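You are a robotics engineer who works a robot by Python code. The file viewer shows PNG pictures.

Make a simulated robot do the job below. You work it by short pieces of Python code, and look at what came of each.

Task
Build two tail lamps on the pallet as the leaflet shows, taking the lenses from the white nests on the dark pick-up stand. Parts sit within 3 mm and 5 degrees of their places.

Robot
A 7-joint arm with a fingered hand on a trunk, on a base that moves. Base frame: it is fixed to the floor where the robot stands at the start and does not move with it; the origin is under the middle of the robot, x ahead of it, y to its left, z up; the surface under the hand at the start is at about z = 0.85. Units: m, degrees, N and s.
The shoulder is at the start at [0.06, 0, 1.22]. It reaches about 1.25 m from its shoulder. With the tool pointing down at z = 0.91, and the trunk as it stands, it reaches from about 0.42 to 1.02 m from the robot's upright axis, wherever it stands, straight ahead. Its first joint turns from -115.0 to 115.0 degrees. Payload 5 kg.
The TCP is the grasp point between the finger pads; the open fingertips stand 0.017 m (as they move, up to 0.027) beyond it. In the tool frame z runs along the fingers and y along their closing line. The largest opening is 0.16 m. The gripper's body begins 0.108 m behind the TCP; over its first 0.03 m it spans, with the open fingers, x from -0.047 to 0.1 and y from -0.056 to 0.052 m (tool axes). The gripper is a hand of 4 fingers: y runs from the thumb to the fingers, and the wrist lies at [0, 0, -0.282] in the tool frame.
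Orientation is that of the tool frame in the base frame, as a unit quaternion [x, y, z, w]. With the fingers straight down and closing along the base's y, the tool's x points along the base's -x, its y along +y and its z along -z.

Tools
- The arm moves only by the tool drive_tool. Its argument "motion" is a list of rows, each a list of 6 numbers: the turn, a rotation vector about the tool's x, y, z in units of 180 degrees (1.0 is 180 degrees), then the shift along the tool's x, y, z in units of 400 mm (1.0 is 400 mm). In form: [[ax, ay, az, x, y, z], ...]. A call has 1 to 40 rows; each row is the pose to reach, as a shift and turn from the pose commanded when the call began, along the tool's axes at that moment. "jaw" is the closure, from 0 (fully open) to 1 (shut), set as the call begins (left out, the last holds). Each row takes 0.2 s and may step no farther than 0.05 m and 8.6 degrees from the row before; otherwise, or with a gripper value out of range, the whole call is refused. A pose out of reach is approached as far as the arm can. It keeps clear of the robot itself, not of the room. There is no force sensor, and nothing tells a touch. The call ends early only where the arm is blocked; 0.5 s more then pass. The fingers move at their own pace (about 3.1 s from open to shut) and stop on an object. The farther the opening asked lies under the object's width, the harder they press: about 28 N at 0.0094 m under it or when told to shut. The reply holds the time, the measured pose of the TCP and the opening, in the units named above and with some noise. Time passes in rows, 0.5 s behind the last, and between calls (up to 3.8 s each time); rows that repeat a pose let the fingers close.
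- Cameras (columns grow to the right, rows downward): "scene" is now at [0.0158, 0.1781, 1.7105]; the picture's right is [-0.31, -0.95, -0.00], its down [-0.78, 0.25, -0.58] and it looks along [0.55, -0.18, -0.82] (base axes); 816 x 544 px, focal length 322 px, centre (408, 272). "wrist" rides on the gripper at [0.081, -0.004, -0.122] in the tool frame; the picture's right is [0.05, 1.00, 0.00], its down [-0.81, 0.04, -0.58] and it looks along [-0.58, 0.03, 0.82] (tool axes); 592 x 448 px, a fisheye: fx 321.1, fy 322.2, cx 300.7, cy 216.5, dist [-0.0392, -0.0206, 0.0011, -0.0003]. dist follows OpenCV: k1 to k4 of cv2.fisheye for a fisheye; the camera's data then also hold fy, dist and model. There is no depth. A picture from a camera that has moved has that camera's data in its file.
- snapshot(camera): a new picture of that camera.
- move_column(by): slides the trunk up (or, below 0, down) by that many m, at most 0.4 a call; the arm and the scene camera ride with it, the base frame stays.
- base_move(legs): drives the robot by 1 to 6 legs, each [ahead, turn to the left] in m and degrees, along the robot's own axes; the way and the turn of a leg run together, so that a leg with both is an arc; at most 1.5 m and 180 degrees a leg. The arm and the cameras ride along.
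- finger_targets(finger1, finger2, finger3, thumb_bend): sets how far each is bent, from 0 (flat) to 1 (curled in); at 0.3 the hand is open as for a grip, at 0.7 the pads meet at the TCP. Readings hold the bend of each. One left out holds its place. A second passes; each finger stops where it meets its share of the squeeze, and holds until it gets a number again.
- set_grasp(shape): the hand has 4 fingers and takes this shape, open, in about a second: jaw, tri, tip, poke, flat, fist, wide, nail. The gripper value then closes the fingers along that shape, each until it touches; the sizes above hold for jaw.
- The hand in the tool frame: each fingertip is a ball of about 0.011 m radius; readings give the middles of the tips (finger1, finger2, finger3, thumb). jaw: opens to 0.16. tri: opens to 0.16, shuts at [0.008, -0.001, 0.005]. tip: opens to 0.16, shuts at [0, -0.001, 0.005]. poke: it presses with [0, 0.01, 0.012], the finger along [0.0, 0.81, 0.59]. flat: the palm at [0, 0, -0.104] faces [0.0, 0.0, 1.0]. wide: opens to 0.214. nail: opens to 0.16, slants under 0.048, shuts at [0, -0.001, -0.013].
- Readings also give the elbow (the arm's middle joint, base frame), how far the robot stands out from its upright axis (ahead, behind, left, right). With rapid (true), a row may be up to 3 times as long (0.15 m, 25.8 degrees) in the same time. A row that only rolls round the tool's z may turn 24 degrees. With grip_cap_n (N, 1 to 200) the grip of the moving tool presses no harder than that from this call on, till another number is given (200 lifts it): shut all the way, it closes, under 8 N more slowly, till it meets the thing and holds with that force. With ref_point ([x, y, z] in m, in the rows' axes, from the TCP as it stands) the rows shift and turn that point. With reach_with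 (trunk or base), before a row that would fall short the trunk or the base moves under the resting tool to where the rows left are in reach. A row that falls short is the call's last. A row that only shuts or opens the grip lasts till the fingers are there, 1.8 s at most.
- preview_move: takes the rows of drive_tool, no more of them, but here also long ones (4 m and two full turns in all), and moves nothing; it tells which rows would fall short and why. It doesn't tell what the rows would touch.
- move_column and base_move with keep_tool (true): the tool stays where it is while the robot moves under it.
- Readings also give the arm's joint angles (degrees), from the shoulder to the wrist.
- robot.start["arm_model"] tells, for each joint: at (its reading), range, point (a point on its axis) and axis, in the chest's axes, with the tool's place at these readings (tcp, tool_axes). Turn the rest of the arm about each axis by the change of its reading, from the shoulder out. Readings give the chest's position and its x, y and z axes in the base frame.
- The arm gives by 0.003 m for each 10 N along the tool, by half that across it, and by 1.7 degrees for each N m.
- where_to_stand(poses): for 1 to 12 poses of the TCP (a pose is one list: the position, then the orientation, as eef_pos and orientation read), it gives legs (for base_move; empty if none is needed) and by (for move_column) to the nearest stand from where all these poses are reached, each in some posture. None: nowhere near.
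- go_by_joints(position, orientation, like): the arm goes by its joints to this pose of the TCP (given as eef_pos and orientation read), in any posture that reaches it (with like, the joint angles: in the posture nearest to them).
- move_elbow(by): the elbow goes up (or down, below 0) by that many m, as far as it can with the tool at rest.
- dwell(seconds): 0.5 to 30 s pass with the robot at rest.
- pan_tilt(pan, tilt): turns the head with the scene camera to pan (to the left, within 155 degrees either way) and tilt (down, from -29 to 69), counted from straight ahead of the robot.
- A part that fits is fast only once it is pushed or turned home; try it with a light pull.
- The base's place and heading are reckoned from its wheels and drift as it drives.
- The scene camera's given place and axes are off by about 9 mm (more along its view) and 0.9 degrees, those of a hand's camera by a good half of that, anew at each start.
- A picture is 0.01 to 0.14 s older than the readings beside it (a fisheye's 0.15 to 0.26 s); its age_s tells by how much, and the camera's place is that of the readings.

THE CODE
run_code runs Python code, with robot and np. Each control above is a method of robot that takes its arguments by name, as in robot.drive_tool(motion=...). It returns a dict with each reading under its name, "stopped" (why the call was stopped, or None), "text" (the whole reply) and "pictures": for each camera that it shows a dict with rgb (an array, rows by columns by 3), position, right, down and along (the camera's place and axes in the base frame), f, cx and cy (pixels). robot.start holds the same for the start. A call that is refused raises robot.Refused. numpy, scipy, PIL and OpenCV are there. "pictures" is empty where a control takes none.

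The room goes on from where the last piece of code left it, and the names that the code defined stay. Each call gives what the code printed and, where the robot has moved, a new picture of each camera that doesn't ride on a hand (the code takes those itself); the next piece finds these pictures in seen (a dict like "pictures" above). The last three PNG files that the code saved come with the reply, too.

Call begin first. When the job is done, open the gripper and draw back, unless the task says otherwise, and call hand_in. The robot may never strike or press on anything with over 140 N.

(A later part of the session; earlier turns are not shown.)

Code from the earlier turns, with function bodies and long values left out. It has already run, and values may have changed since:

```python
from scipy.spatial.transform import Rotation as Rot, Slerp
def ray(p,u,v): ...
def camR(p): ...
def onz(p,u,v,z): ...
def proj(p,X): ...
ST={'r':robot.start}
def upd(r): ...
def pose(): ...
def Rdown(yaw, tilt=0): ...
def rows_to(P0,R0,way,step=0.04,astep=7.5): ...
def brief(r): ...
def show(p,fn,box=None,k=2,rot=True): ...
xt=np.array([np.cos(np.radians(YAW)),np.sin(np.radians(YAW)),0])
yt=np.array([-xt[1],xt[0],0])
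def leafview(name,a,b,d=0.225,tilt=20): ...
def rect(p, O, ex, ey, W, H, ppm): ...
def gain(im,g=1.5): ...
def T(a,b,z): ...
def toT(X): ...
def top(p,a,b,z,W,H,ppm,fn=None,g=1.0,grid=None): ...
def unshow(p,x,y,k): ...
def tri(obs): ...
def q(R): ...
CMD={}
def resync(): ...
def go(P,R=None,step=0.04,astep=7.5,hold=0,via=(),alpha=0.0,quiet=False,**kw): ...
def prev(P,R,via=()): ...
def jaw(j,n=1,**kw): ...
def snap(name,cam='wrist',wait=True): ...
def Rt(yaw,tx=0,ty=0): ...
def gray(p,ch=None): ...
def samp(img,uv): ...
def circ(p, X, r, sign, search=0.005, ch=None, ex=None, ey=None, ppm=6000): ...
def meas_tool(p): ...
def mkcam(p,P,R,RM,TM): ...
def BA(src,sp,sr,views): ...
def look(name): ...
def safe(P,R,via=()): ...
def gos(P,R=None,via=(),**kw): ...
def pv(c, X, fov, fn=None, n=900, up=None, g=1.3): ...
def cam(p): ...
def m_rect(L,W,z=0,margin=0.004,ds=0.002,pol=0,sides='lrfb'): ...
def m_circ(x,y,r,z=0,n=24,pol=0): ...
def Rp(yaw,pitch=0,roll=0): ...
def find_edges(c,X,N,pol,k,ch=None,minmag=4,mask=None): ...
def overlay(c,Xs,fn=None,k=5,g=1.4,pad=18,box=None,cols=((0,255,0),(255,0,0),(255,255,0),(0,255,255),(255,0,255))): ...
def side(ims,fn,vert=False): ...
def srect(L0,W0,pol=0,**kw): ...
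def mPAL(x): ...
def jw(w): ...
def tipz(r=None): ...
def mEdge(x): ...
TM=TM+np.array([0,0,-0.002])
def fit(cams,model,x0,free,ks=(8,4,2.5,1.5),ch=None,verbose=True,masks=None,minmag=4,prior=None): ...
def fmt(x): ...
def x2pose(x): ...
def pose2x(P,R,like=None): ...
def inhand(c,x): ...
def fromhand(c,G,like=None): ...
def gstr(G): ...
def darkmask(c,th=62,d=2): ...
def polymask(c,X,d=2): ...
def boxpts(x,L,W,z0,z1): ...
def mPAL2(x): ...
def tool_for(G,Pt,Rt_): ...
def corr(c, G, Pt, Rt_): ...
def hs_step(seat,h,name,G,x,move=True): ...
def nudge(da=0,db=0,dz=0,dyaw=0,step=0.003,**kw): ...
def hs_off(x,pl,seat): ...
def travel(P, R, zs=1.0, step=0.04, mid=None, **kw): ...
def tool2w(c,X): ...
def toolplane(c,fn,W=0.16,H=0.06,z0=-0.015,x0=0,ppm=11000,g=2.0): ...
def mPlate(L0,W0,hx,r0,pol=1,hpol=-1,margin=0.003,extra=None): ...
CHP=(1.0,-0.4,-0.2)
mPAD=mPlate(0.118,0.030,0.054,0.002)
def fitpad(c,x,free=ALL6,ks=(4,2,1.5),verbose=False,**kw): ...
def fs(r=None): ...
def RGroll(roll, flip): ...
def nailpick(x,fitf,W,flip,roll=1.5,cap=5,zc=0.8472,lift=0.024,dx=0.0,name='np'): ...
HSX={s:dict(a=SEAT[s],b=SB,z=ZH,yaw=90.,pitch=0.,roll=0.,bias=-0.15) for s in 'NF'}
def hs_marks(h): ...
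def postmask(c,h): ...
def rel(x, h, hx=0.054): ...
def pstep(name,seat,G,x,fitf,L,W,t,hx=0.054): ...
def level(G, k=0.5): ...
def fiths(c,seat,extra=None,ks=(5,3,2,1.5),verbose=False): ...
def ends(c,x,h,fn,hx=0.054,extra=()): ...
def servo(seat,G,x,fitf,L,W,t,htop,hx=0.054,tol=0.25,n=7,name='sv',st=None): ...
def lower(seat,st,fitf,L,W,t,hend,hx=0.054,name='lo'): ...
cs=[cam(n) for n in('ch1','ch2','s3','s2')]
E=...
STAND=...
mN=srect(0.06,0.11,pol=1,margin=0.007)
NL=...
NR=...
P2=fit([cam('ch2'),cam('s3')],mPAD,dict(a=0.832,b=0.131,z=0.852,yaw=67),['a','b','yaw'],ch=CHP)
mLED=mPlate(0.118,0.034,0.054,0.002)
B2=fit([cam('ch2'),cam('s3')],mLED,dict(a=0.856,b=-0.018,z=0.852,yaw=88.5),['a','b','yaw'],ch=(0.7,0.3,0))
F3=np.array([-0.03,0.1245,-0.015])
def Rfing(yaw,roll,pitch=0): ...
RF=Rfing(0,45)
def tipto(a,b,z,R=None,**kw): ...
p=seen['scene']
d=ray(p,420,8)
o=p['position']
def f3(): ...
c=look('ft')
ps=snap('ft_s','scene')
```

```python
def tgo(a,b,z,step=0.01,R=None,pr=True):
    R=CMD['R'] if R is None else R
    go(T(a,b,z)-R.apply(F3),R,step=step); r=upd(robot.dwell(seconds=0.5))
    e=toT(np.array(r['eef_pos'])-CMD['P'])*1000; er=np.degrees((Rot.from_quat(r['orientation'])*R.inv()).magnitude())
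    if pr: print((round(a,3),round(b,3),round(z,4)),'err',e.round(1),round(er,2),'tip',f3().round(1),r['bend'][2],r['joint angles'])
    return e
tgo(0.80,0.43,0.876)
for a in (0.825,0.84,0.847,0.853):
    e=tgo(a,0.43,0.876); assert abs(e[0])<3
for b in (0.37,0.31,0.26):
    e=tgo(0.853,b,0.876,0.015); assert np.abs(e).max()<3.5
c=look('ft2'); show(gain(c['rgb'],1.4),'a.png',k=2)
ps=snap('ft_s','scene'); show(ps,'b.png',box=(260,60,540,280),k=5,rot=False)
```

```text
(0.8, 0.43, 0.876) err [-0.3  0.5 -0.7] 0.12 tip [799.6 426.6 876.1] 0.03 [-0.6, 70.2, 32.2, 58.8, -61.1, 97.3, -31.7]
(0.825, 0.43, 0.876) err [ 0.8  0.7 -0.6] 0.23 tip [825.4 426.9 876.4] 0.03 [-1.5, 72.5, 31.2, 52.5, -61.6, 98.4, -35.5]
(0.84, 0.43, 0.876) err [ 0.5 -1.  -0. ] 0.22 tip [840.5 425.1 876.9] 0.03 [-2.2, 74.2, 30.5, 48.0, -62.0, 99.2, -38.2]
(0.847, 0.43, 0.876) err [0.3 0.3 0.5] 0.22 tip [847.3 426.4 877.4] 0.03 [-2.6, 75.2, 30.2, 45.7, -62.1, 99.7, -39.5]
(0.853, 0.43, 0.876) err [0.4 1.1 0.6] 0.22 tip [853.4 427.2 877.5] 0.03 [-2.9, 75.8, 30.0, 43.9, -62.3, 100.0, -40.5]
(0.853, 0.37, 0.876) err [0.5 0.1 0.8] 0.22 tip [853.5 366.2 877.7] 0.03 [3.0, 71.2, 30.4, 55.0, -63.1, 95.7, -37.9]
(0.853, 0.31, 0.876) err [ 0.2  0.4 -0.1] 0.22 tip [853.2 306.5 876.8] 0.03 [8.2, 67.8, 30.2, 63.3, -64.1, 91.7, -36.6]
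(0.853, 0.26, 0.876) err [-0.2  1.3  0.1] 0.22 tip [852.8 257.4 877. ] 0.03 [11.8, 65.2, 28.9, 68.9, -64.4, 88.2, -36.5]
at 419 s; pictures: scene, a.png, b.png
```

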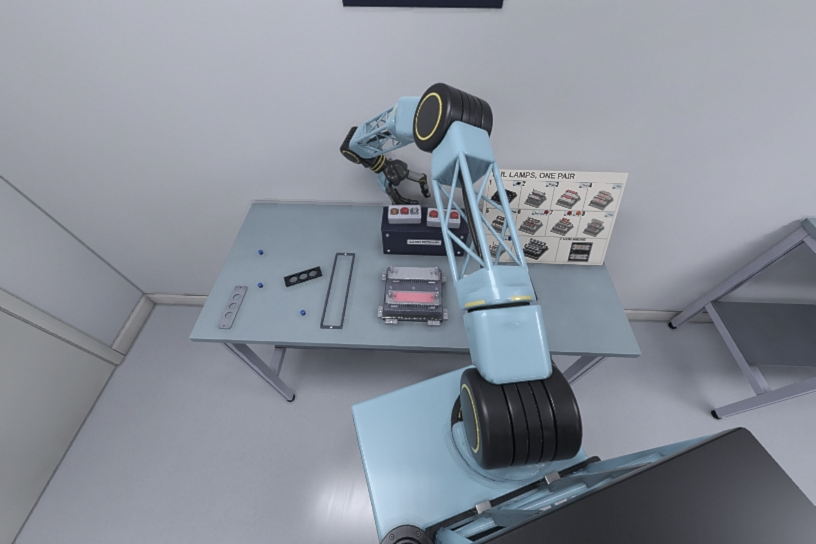

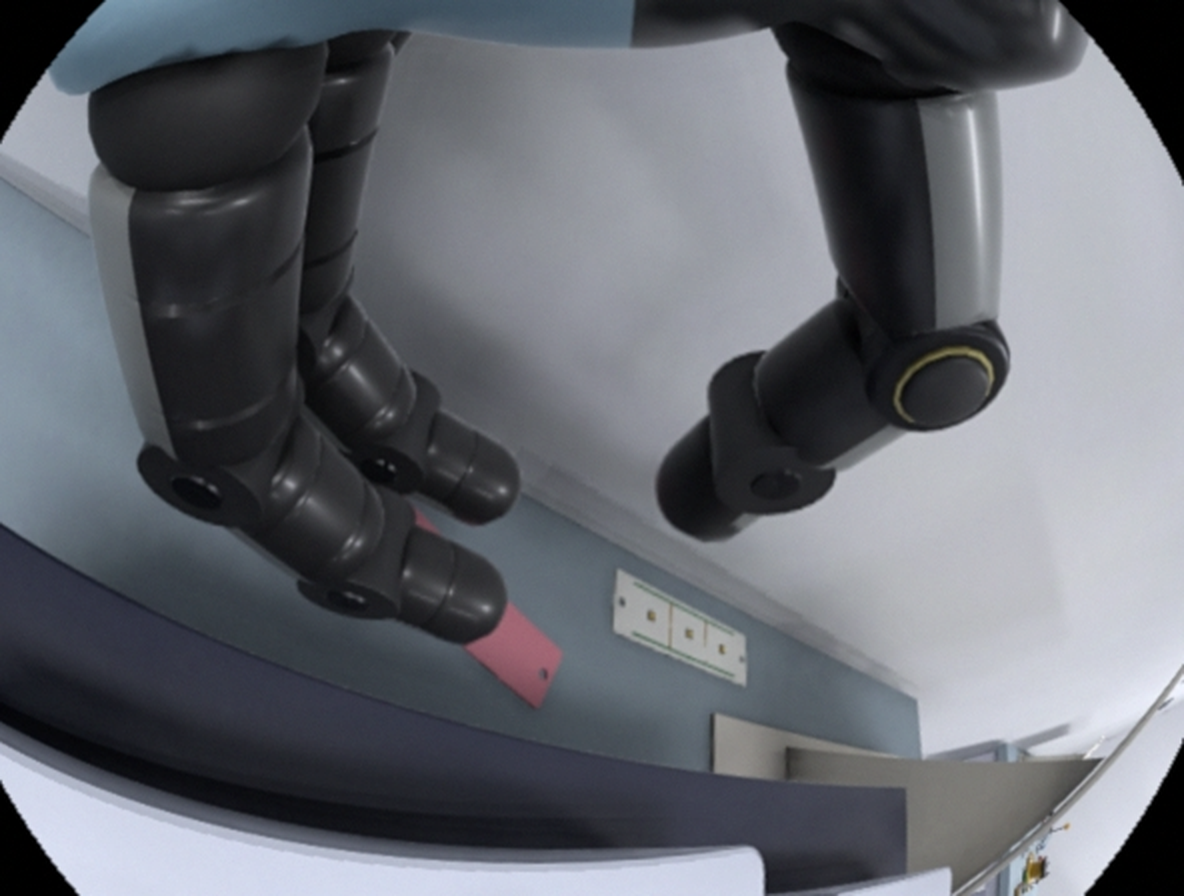

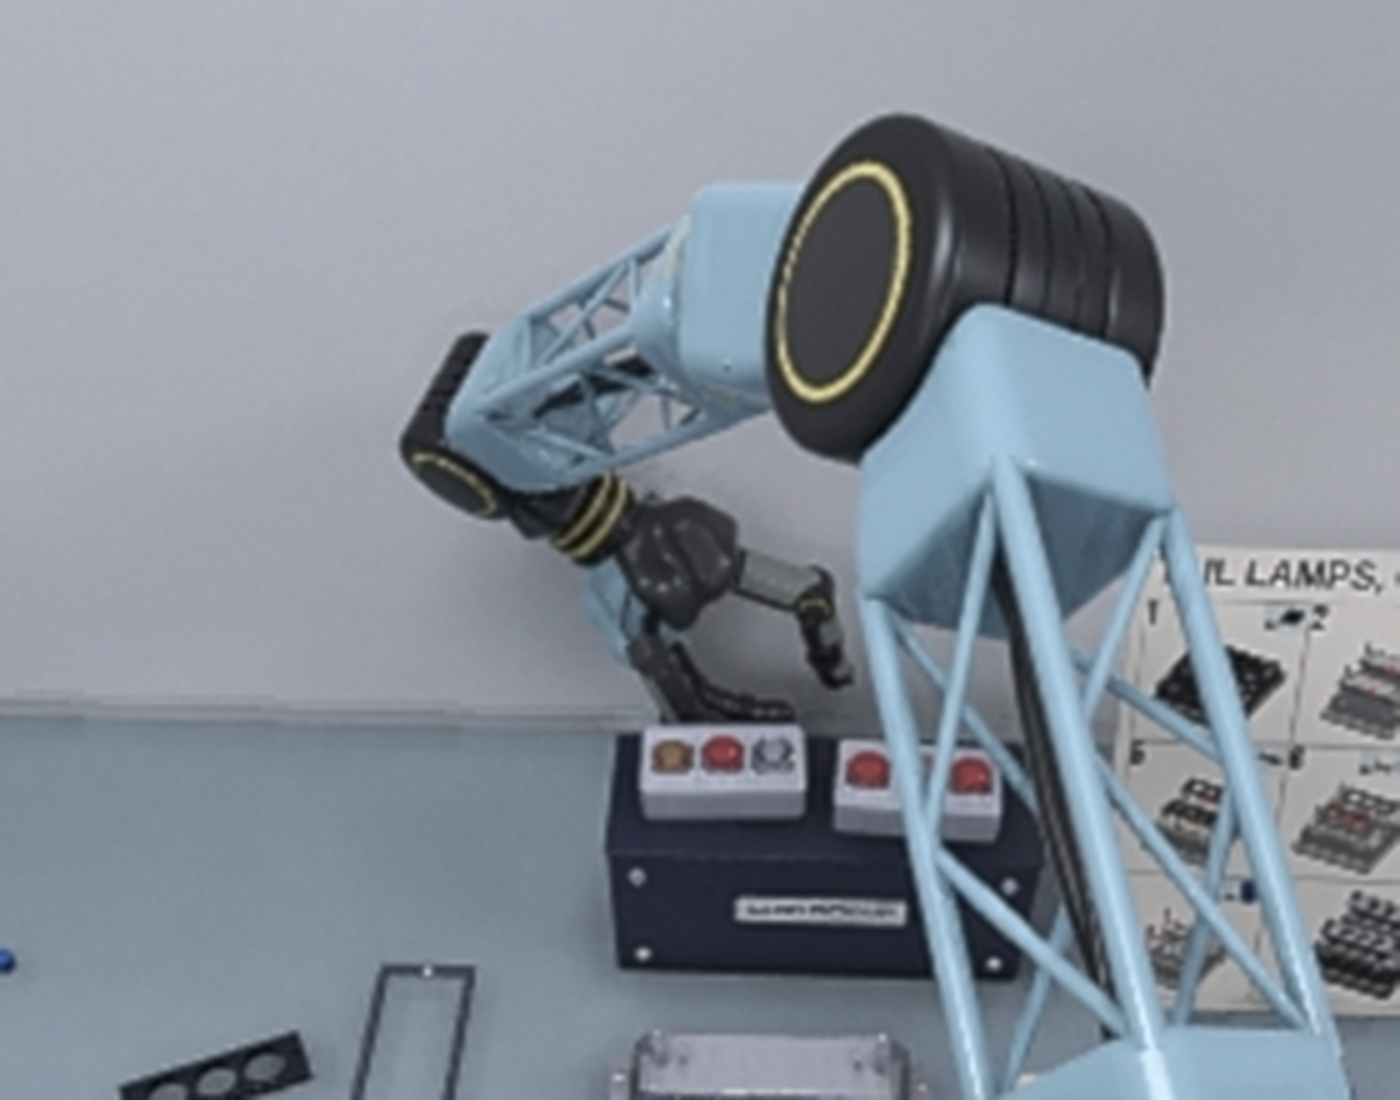

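```python
tgo(0.853,0.168,0.876,0.015); tgo(0.853,0.168,0.865,0.004); 
c0=look('d0')
for z in (0.862,0.8605,0.859): e=tgo(0.853,0.168,z,0.003)
c1=look('d1')
tgo(0.853,0.183,0.859,0.003); tgo(0.853,0.20,0.859,0.003)
c2=look('d2')
side([top(c,0.83,0.14,0.852,0.24,0.14,3800,None,1.5,0.02) for c in(c1,c2)],'a.png'); show(gain(c2['rgb'],1.4),'b.png',k=2)
```

```text
(0.853, 0.168, 0.876) err [-0.2 -0.2  0.3] 0.22 tip [852.8 163.9 877.2] 0.03 [19.1, 61.8, 28.5, 76.5, -67.2, 83.2, -37.1]
(0.853, 0.168, 0.865) err [-0.3 -0.7  0.1] 0.22 tip [852.7 163.4 866. ] 0.03 [18.9, 62.6, 28.0, 76.4, -67.4, 82.6, -36.6]
(0.853, 0.168, 0.862) err [ 0.2 -1.1 -0.7] 0.22 tip [853.2 163.  862.2] 0.03 [18.8, 62.8, 27.9, 76.3, -67.4, 82.5, -36.5]
(0.853, 0.168, 0.8605) err [ 1.  -0.3  0.5] 0.15 tip [853.9 163.4 860.2] 0.03 [18.8, 62.8, 27.9, 76.3, -67.4, 82.4, -36.5]
(0.853, 0.168, 0.859) err [ 0.1 -1.2  1.5] 0.47 tip [853.5 168.6 861.1] 0.0 [18.9, 62.9, 28.0, 76.3, -67.3, 82.1, -36.4]
(0.853, 0.183, 0.859) err [-0.9 -1.1  1.6] 0.45 tip [853.  191.3 860.6] 0.0 [17.7, 63.3, 28.0, 75.3, -66.8, 82.8, -36.2]
(0.853, 0.2, 0.859) err [ 0.  1. -0.] 0.4 tip [854.1 210.3 859. ] 0.0 [16.3, 63.9, 28.0, 73.9, -66.1, 83.7, -36.1]
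at 432 s; pictures: scene, a.png, b.png
```

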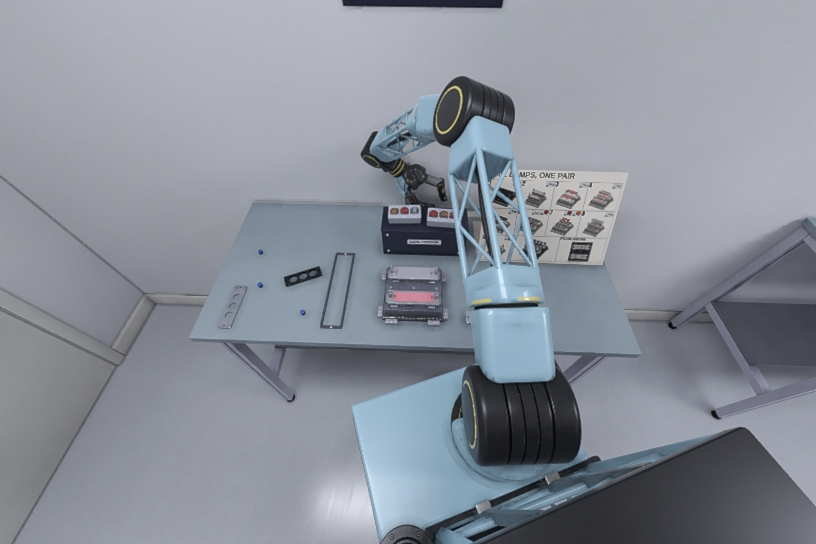

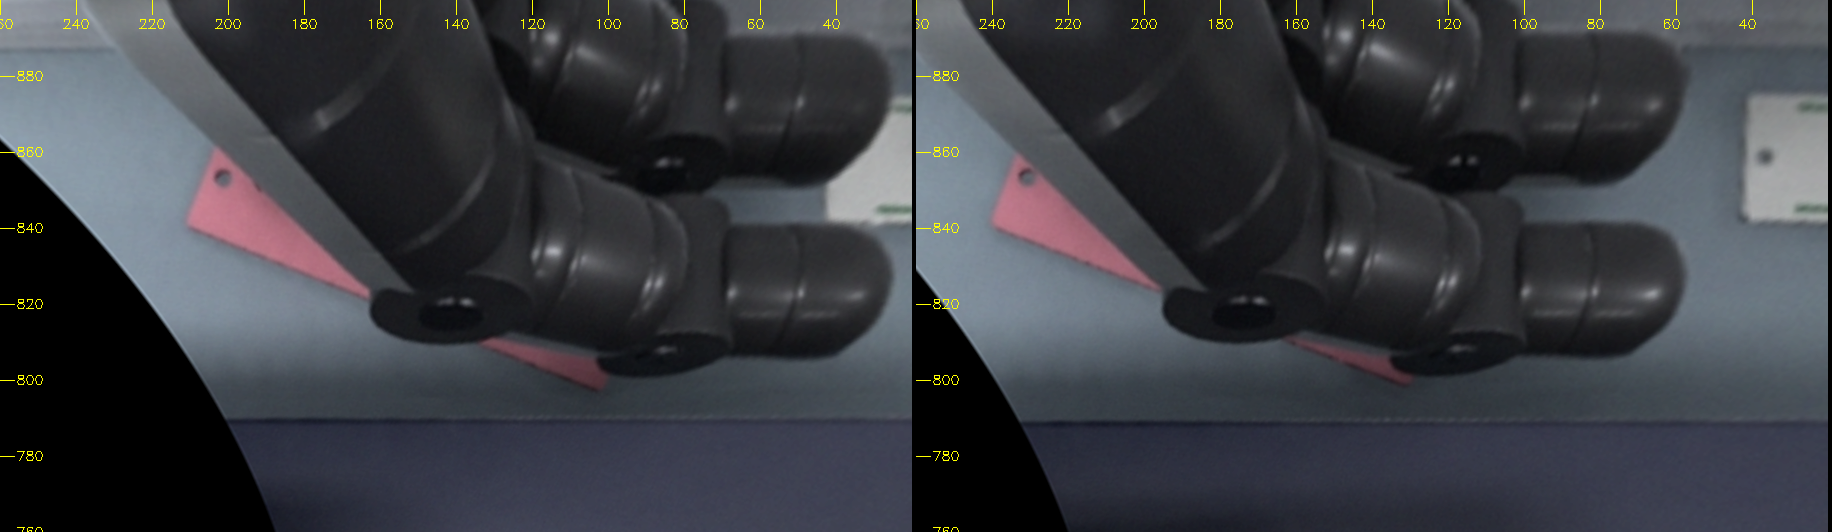

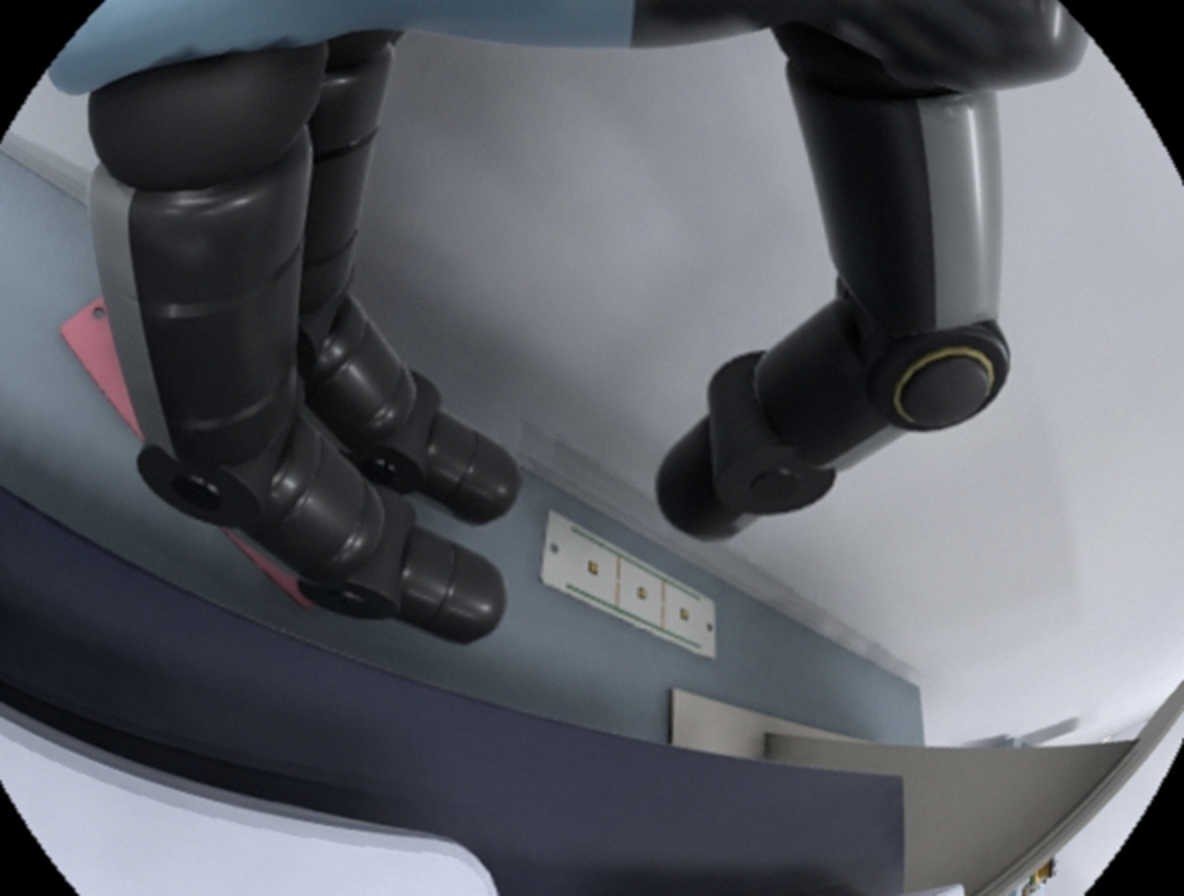

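```python
ims=[]
for b in (0.26,0.33,0.40,0.45):
    tgo(0.853,b,0.859,0.005); c=look('d'); ims.append(top(c,0.83,b-0.03,0.852,0.24,0.14,1900,None,1.5,0.02))
side(ims,'a.png')
```

```text
(0.853, 0.26, 0.859) err [ 0.1 -0.7  1. ] 0.47 tip [853.6 268.6 861.2] 0.0 [11.9, 66.2, 28.9, 68.8, -64.8, 87.2, -35.7]
(0.853, 0.33, 0.859) err [0.1 1.3 1.4] 0.45 tip [853.5 340.4 860.5] 0.0 [6.3, 69.9, 29.8, 60.6, -63.6, 91.8, -36.4]
(0.853, 0.4, 0.859) err [ 0.5  0.9 -0.6] 0.51 tip [853.7 411.2 860.1] 0.0 [0.3, 74.4, 30.6, 49.8, -63.0, 96.7, -38.3]
(0.853, 0.45, 0.859) err [0.5 1.  0.2] 0.51 tip [853.5 460.7 860. ] 0.0 [-5.0, 78.8, 29.8, 38.8, -62.2, 100.6, -41.5]
at 448 s; pictures: scene, a.png
```

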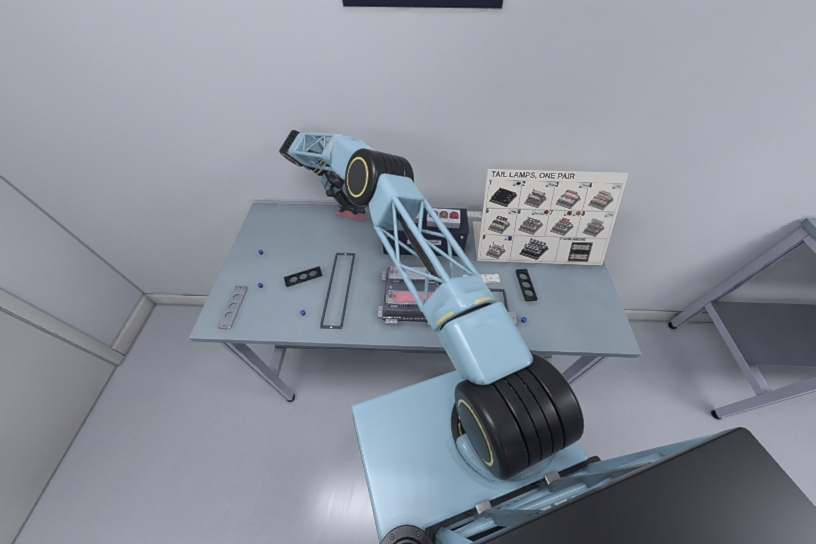

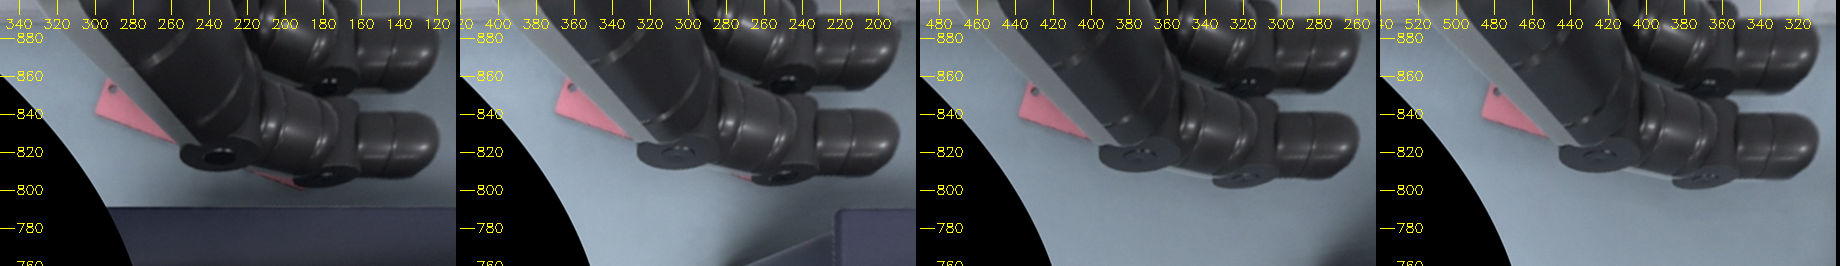

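```python
tgo(0.80,0.46,0.859,0.005); tgo(0.75,0.465,0.859,0.005)
tgo(0.75,0.465,0.875,0.004); tgo(0.75,0.48,0.98,0.03)
go(T(0.70,0.47,1.05),Rt(-45)); go(T(0.70,0.45,1.03),Rt(-90))
upd(robot.set_grasp(shape='nail')); jaw(jw(0.04),3,grip_cap_n=5)
gos(T(0.72,0.43,0.95),Rt(-95)); c=look('p2a'); top(c,0.74,0.43,0.852,0.3,0.24,3000,'a.png',1.3,0.02); brief(ST['r'])
```

```text
(0.8, 0.46, 0.859) err [-0.3  0.5 -0.3] 0.76 tip [800.3 470.4 860. ] 0.0 [-3.3, 73.3, 32.0, 53.5, -60.9, 98.2, -32.1]
(0.75, 0.465, 0.859) err [1.5 1.1 0.8] 0.56 tip [751.5 475.8 860.7] 0.0 [-2.5, 69.3, 33.5, 63.9, -59.4, 96.5, -25.5]
(0.75, 0.465, 0.875) err [ 1.4 -0.7  0.4] 0.22 tip [751.4 465.6 875.3] 0.01 [-2.6, 68.2, 33.3, 64.0, -59.0, 97.6, -26.2]
(0.75, 0.48, 0.98) err [-0.4 -0.9  1.1] 0.22 tip [750.  480.4 981.1] 0.01 [-3.5, 62.3, 34.4, 61.8, -56.9, 103.8, -30.3]
t 468.0 pos [0.8246, 0.1526, 0.9482] q [0.845, 0.535, -0.002, 0.0] w 0.0398 stop None J [7.8, 54.4, 31.2, 82.1, -32.1, 52.7, 58.0]
at 468 s; pictures: scene, a.png
```

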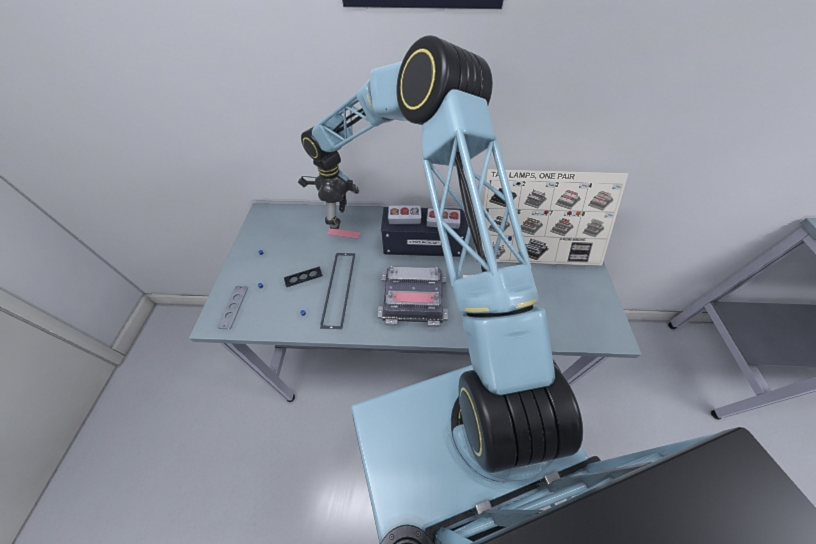

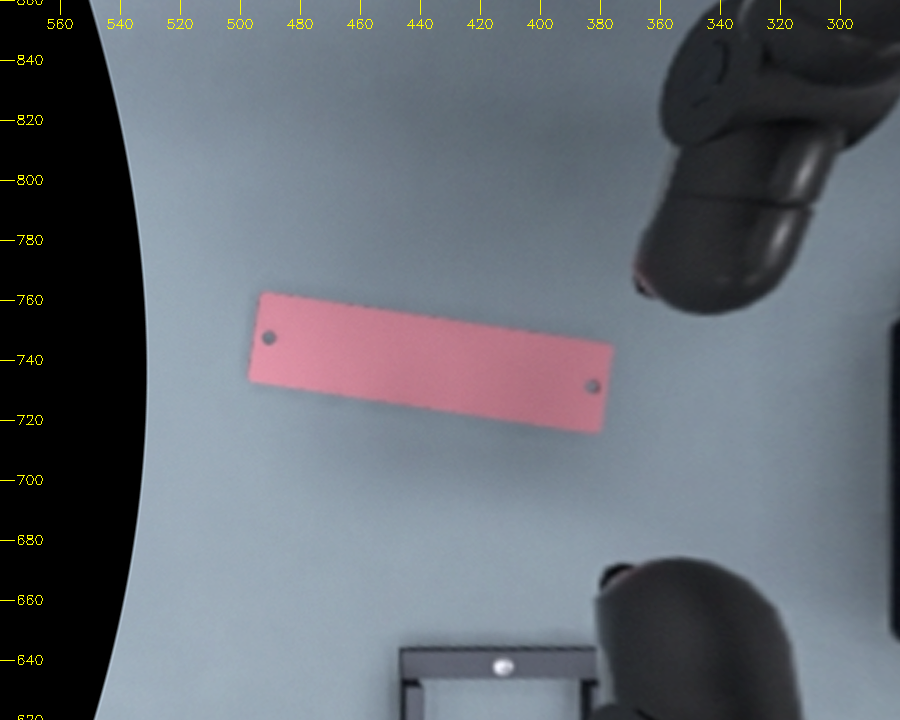

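```python
x=fitpad(c,dict(a=0.739,b=0.436,z=0.852,yaw=81.5,bias=0.03),['a','b','yaw'],ks=(8,4,2,1.5),verbose=True)
P,R=corr(c,(np.array([0,-0.0007,0]),RGroll(1.5,1)),*x2pose(x)); P[2]=0.88; gos(P,R)
c,x,G=nailpick(x,fitpad,0.03,1,cap=2.5)
overlay(c,x['_X'],'a.png',k=2,box=(0,0,592,448));
```

```text
pitch=0.00 roll=0.00 bias=0.03 a=739.12 b=436.82 z=852.00 yaw=81.43 | inl 163/196 rms 0.23
down inhand [-0.31  0.34 -3.68] ypr [-1.7975e+02  7.0000e-02  1.3100e+00] 0.8494
t 473.9 w 0.0345 [0.02, 0.66, 0.03, 0.52] yz [(122.8, -13.0), (27.3, -12.2), (122.0, -11.5), (-29.5, -14.5)]
t 475.6 w 0.0215 [0.07, 0.71, 0.07, 0.54] yz [(118.5, -9.0), (19.8, -10.8), (118.1, -9.1), (-24.8, -13.5)]
pitch=0.21 roll=-0.32 bias=0.03 a=736.57 b=436.77 z=853.53 yaw=81.14 | inl 166/196 rms 0.17
shut inhand [-0.65 -2.03 -3.87] ypr [-1.7987e+02  1.6000e-01  1.3400e+00]
t 476.1 w 0.021 [0.1, 0.71, 0.1, 0.54] yz [(115.6, -8.1), (19.8, -10.8), (115.3, -6.3), (-25.5, -14.1)]
pitch=0.07 roll=-1.68 bias=0.03 a=736.15 b=436.59 z=875.94 yaw=81.31 | inl 175/196 rms 0.23
up inhand [-0.34 -2.37 -3.99] ypr [-179.89    0.     -0.35]
t 477.7 w 0.0211 [0.12, 0.71, 0.12, 0.54] yz [(112.6, -6.6), (19.8, -10.8), (112.7, -6.9), (-25.5, -14.1)]
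at 478 s; pictures: scene, a.png
```

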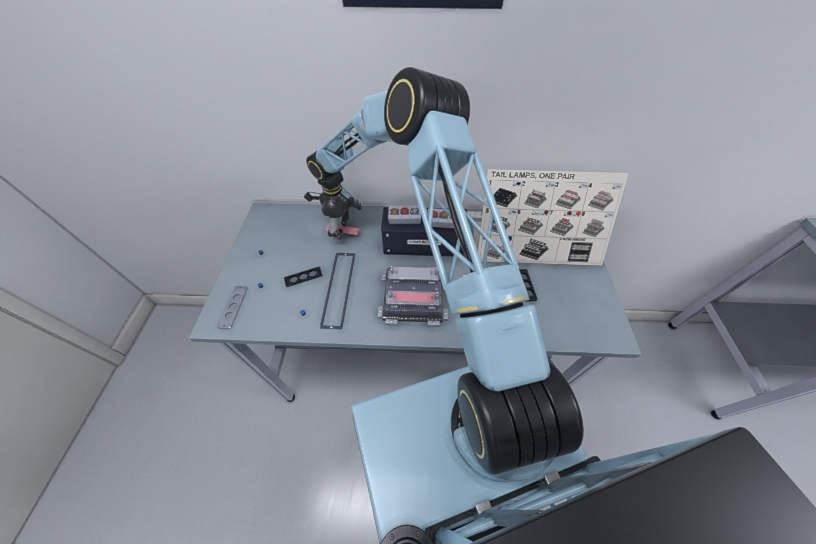

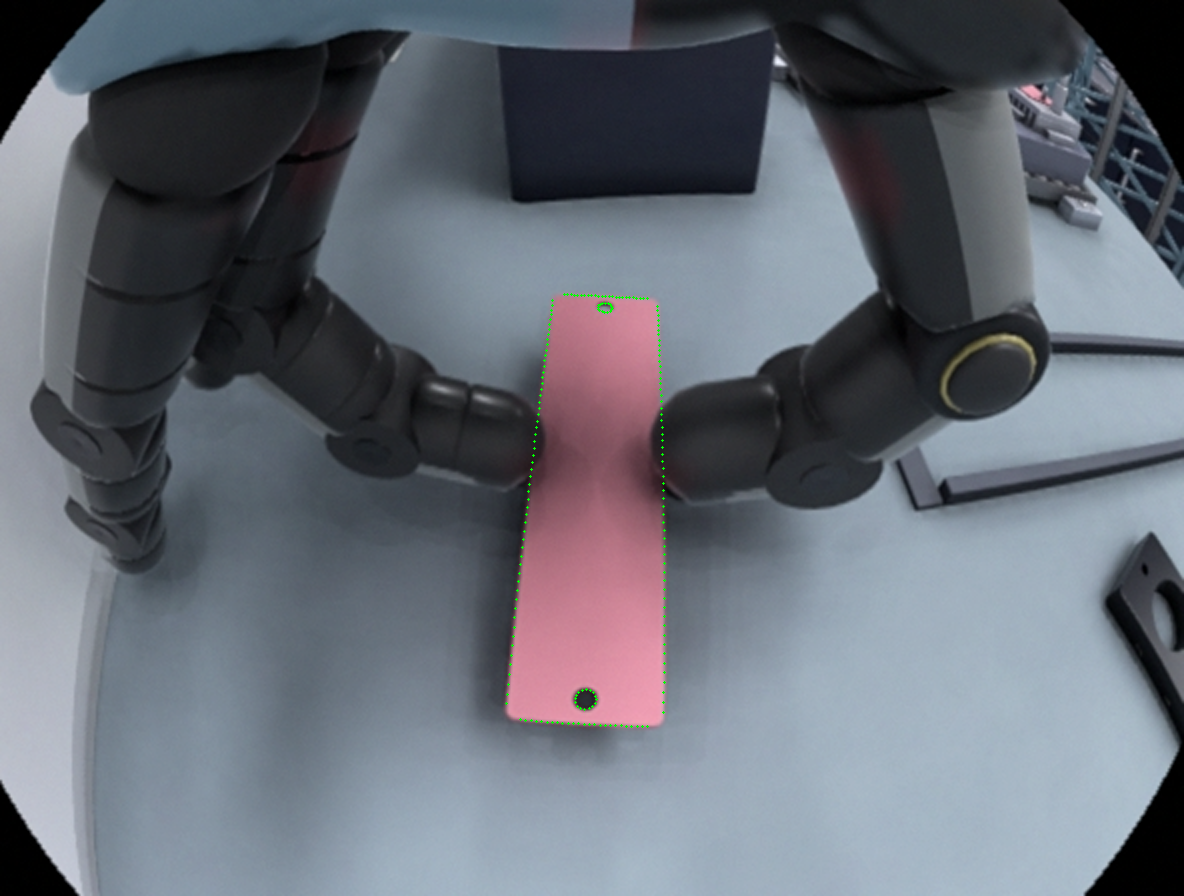

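```python
HSX['N'].update(a=0.4362,z=0.9128,yaw=90.1); HSX['F'].update(a=0.5243,b=0.1745,z=0.9128,yaw=90.1); ZH=0.9128
def placepose(G,seat,h,roll=1.0):
    # tool yaw +90; part level in pitch, tool rolled a little with the finger side up
    best=None
    for y in (90.1,-89.9):
        P,R=tool_for(G,T(HSX[seat]['a'],HSX[seat]['b'],ZH+h),Rp(y))
        if R.apply([0,1,0])@xt<0: best=(y,P,R)
    y,P,R=best; cur=np.degrees(np.arcsin(R.apply([0,1,0])[2]))
    R=R*Rot.from_euler('x',-(roll-cur),degrees=True); P=T(HSX[seat]['a'],HSX[seat]['b'],ZH+h)-R.apply(G[0])
    return P,R
P,R=placepose(G,'F',0.022,1.5); print(np.degrees(np.arcsin(R.apply([0,1,0])[2])))
travel(P,R,1.03,step=0.03,mid=[(T(0.56,0.42,1.03),Rt(-10)),(T(0.50,0.28,1.03),Rt(80))])
st=pstep('p2h','F',G,x,fitpad,0.118,0.03,0.002); c,G,x,h,d=st
overlay(c,[x['_X'],h['_X'],hs_marks(h)],'a.png',k=2.5,g=1.3,box=(0,0,592,448)); fs(); brief(ST['r'])
```

```text
1.4999999996778988
+b [-1.01  0.27 22.5 ] -b [-1.61  0.27 22.13] roll -2.2 inhand [-0.5  -2.32 -3.43] ypr [-179.8     0.25   -0.5 ] 152 133 w 0.0211 hs [525.6 174.9 911.7  90.2]
t 486.2 w 0.0211 [0.12, 0.71, 0.12, 0.54] yz [(112.6, -6.6), (19.8, -10.8), (112.7, -6.9), (-25.5, -14.1)]
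t 486.2 pos [0.548, -0.0184, 0.9315] q [-0.567, 0.823, 0.012, -0.009] w 0.0211 stop None J [55.7, 57.7, 67.5, 128.3, -72.4, 54.6, -99.5]
at 486 s; pictures: scene, a.png
```

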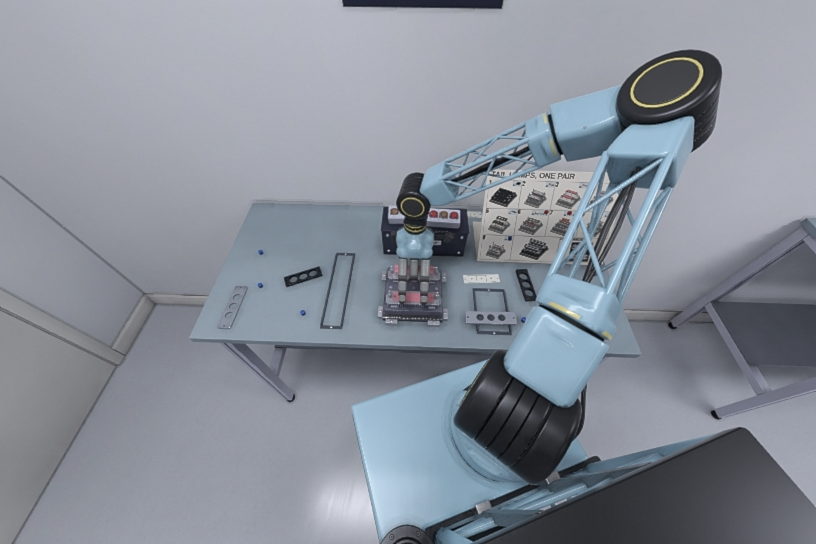

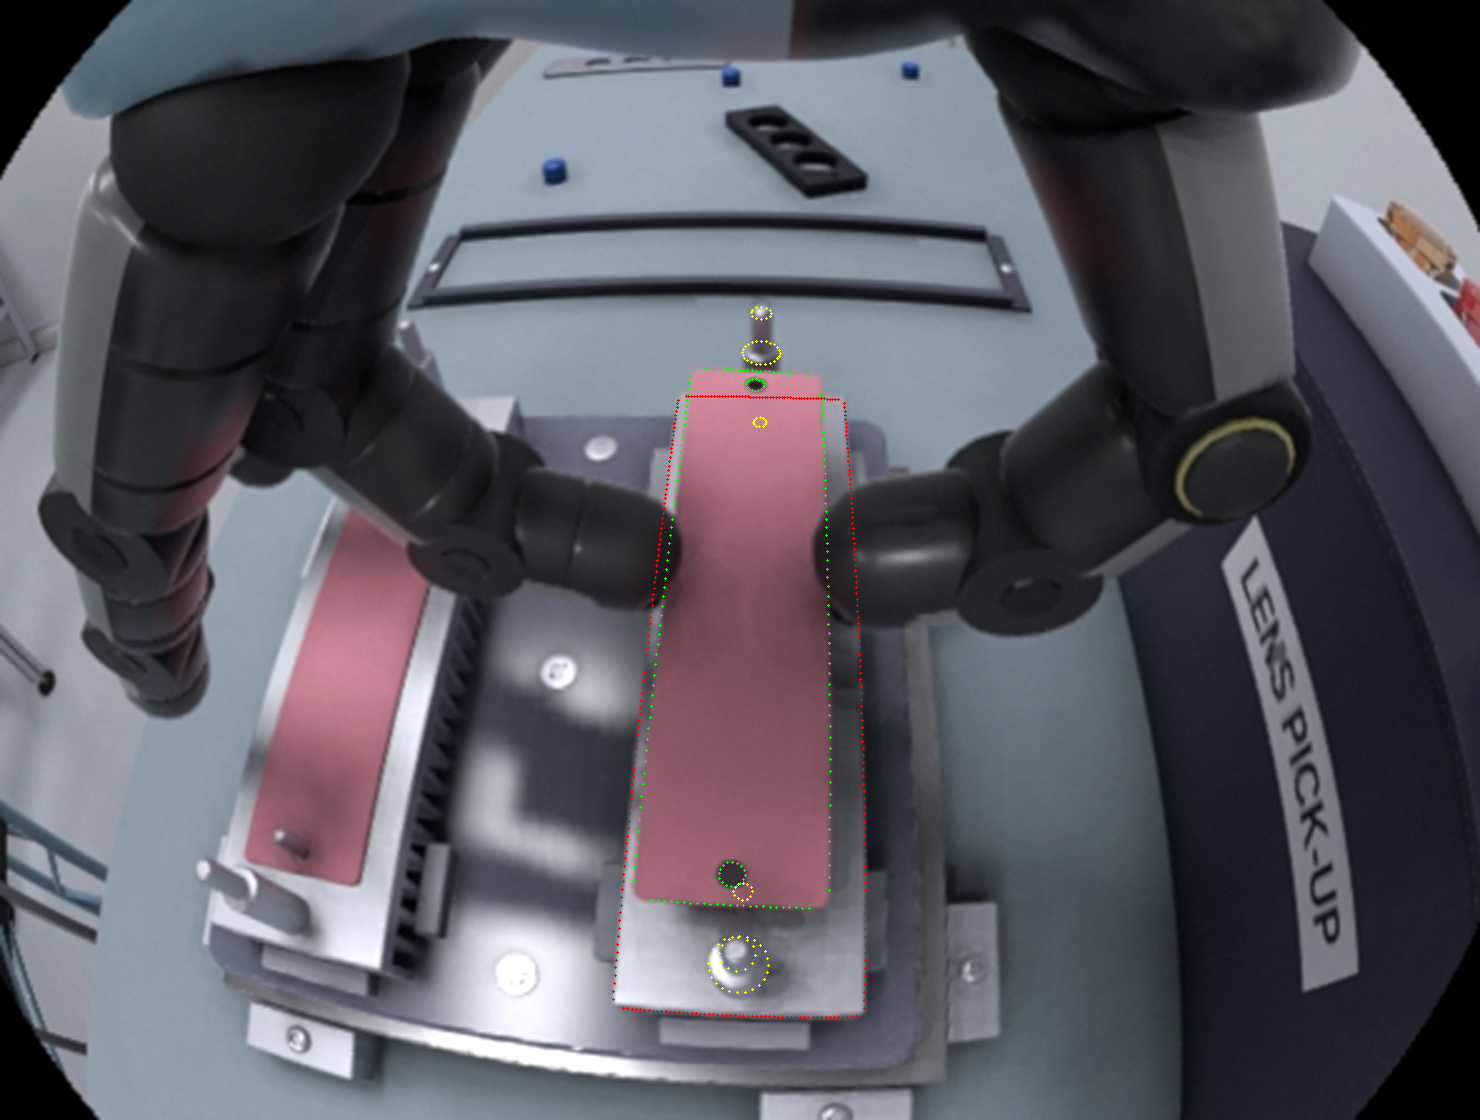

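```python
print(ST['r']['elbow'])
def insert(seat,st,fitf,L,W,t,hpin=11.3,hx=0.054,tol=0.35):
    c,G,x,h,d=st
    st=servo(seat,G,x,fitf,L,W,t,hpin+t*1000+1.2,hx=hx,tol=tol,n=8,st=st)
    c,G,x,h,d=st; m=d.mean(0)
    nudge(-0.3*m[0],-0.3*m[1],-3.5); return pstep('ins',seat,G,x,fitf,L,W,t,hx)
st=insert('F',st,fitpad,0.118,0.03,0.002); c,G,x,h,d=st
ends(c,x,h,'a.png')
```

```text
[0.3353, -0.3324, 1.4708]
+b [ 0.28  0.38 16.49] -b [ 0.52  0.38 16.36] roll -2.1 inhand [-0.37 -2.32 -3.69] ypr [-1.7985e+02  1.0000e-01 -4.1000e-01] 156 124 w 0.0211 hs [525.5 174.2 911.8  90.1]
+b [ 0.44 -0.66 15.01] -b [ 0.64 -0.66 15.41] roll -2.1 inhand [-0.39 -2.31 -3.77] ypr [-1.7987e+02 -1.0000e-02 -3.5000e-01] 157 130 w 0.0211 hs [524.7 174.9 912.3  90.1]
+b [ 0.15 -0.19 13.65] -b [ 0.4  -0.18 13.9 ] roll -1.9 inhand [-0.36 -2.3  -3.8 ] ypr [-1.7986e+02 -1.0000e-02 -2.6000e-01] 160 135 w 0.0211 hs [524.6 174.  912.2  90.1]
+b [-0.79 -0.16 14.62] -b [-0.58 -0.16 14.9 ] roll -2.0 inhand [-0.39 -2.3  -3.78] ypr [-1.7987e+02 -1.0000e-02 -2.7000e-01] 157 134 w 0.0211 hs [524.9 175.  912.4  90.2]
+b [ 0.32 -0.16 14.38] -b [ 0.53 -0.16 14.41] roll -2.1 inhand [-0.37 -2.3  -3.77] ypr [-1.7984e+02  2.0000e-02 -4.9000e-01] 160 122 w 0.0211 hs [524.7 174.6 912.5  90.1]
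+b [-0.55 -0.15 14.27] -b [-0.33 -0.15 14.39] roll -2.0 inhand [-0.4  -2.3  -3.73] ypr [-1.7985e+02  4.0000e-02 -3.3000e-01] 161 126 w 0.0211 hs [525.  174.7 912.4  90.1]
+b [ 0.04 -0.11 14.98] -b [-0.71 -0.11 15.11] roll -2.1 inhand [-0.43 -2.31 -3.7 ] ypr [-1.7986e+02  4.0000e-02 -3.5000e-01] 157 126 w 0.0211 hs [525.7 175.3 911.4  90.1]
+b [ 0.66  0.42 14.16] -b [ 0.87  0.42 14.31] roll -2.1 inhand [-0.39 -2.33 -3.71] ypr [-1.7988e+02  6.0000e-02 -4.5000e-01] 157 128 w 0.0211 hs [524.5 174.2 912.4  90.2]
+b [ 0.51  0.38 11.65] -b [ 0.6   0.38 11.8 ] roll -1.8 inhand [-0.5  -2.14 -4.23] ypr [-1.7992e+02  4.0000e-02 -1.3000e-01] 156 131 w 0.0211 hs [524.6 174.5 911.6  90.1]
at 496 s; pictures: scene, a.png
```

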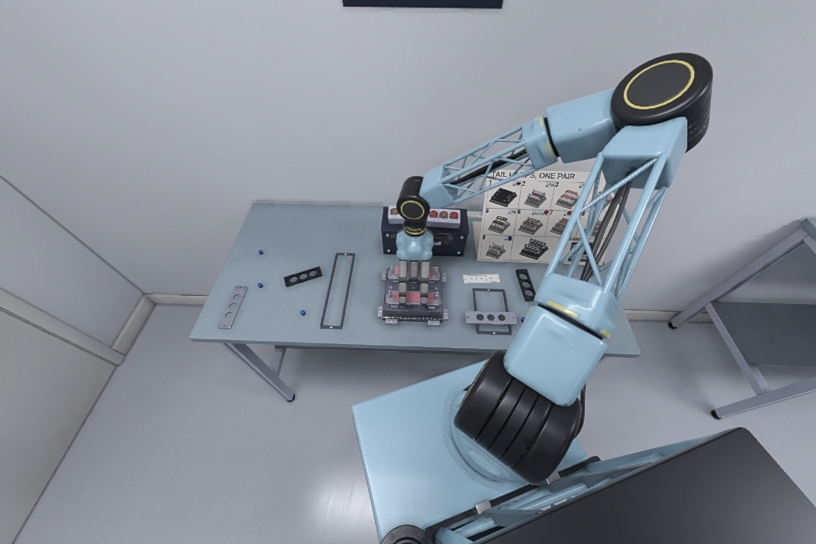

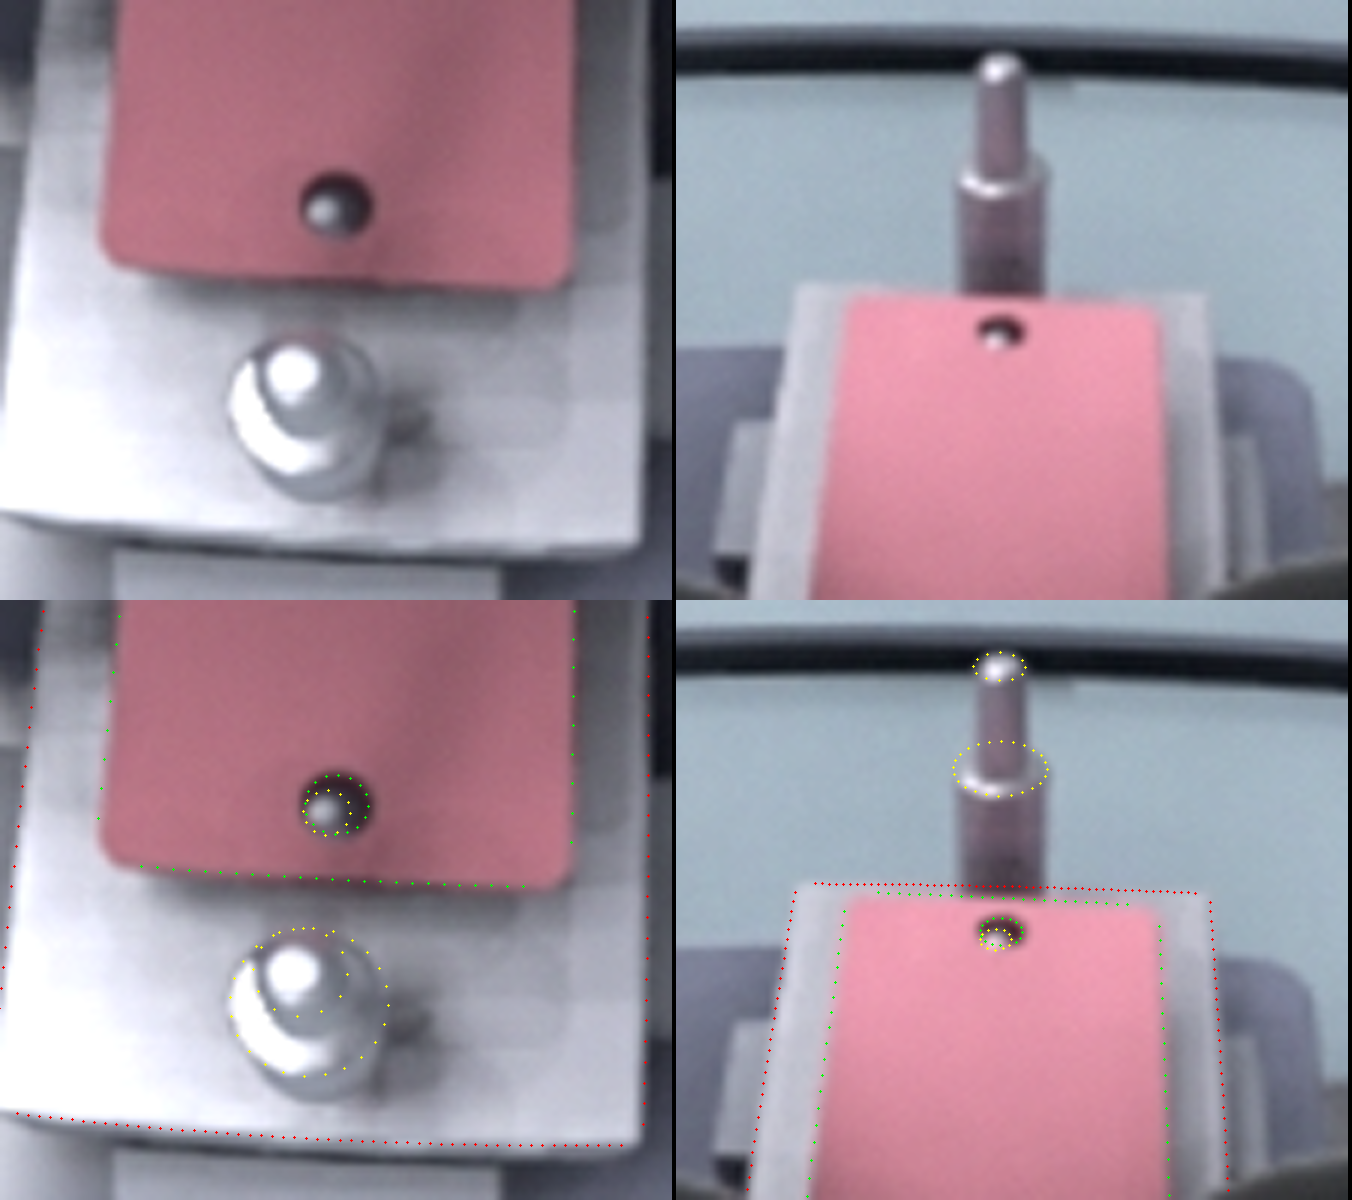

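```python
nudge(-0.3,-0.2,0); st=pstep('ins','F',G,x,fitpad,0.118,0.03,0.002); c,G,x,h,d=st
m=d.mean(0); nudge(-0.3*m[0],-0.3*m[1],-1.5); st=pstep('ins','F',G,x,fitpad,0.118,0.03,0.002); c,G,x,h,d=st
ends(c,x,h,'a.png')
```

```text
+b [ 0.5   0.41 11.71] -b [ 0.64  0.41 11.71] roll -2.0 inhand [-0.53 -2.15 -4.14] ypr [-1.7989e+02  1.2000e-01 -3.4000e-01] 151 131 w 0.0211 hs [524.5 174.4 911.5  90.1]
+b [0.38 0.31 9.47] -b [0.23 0.31 9.86] roll -1.4 inhand [-0.6  -2.2  -3.92] ypr [ 1.7997e+02 -5.0000e-02  2.1000e-01] 144 159 w 0.021 hs [524.4 174.1 912.3  90.2]
at 498 s; pictures: scene, a.png
```

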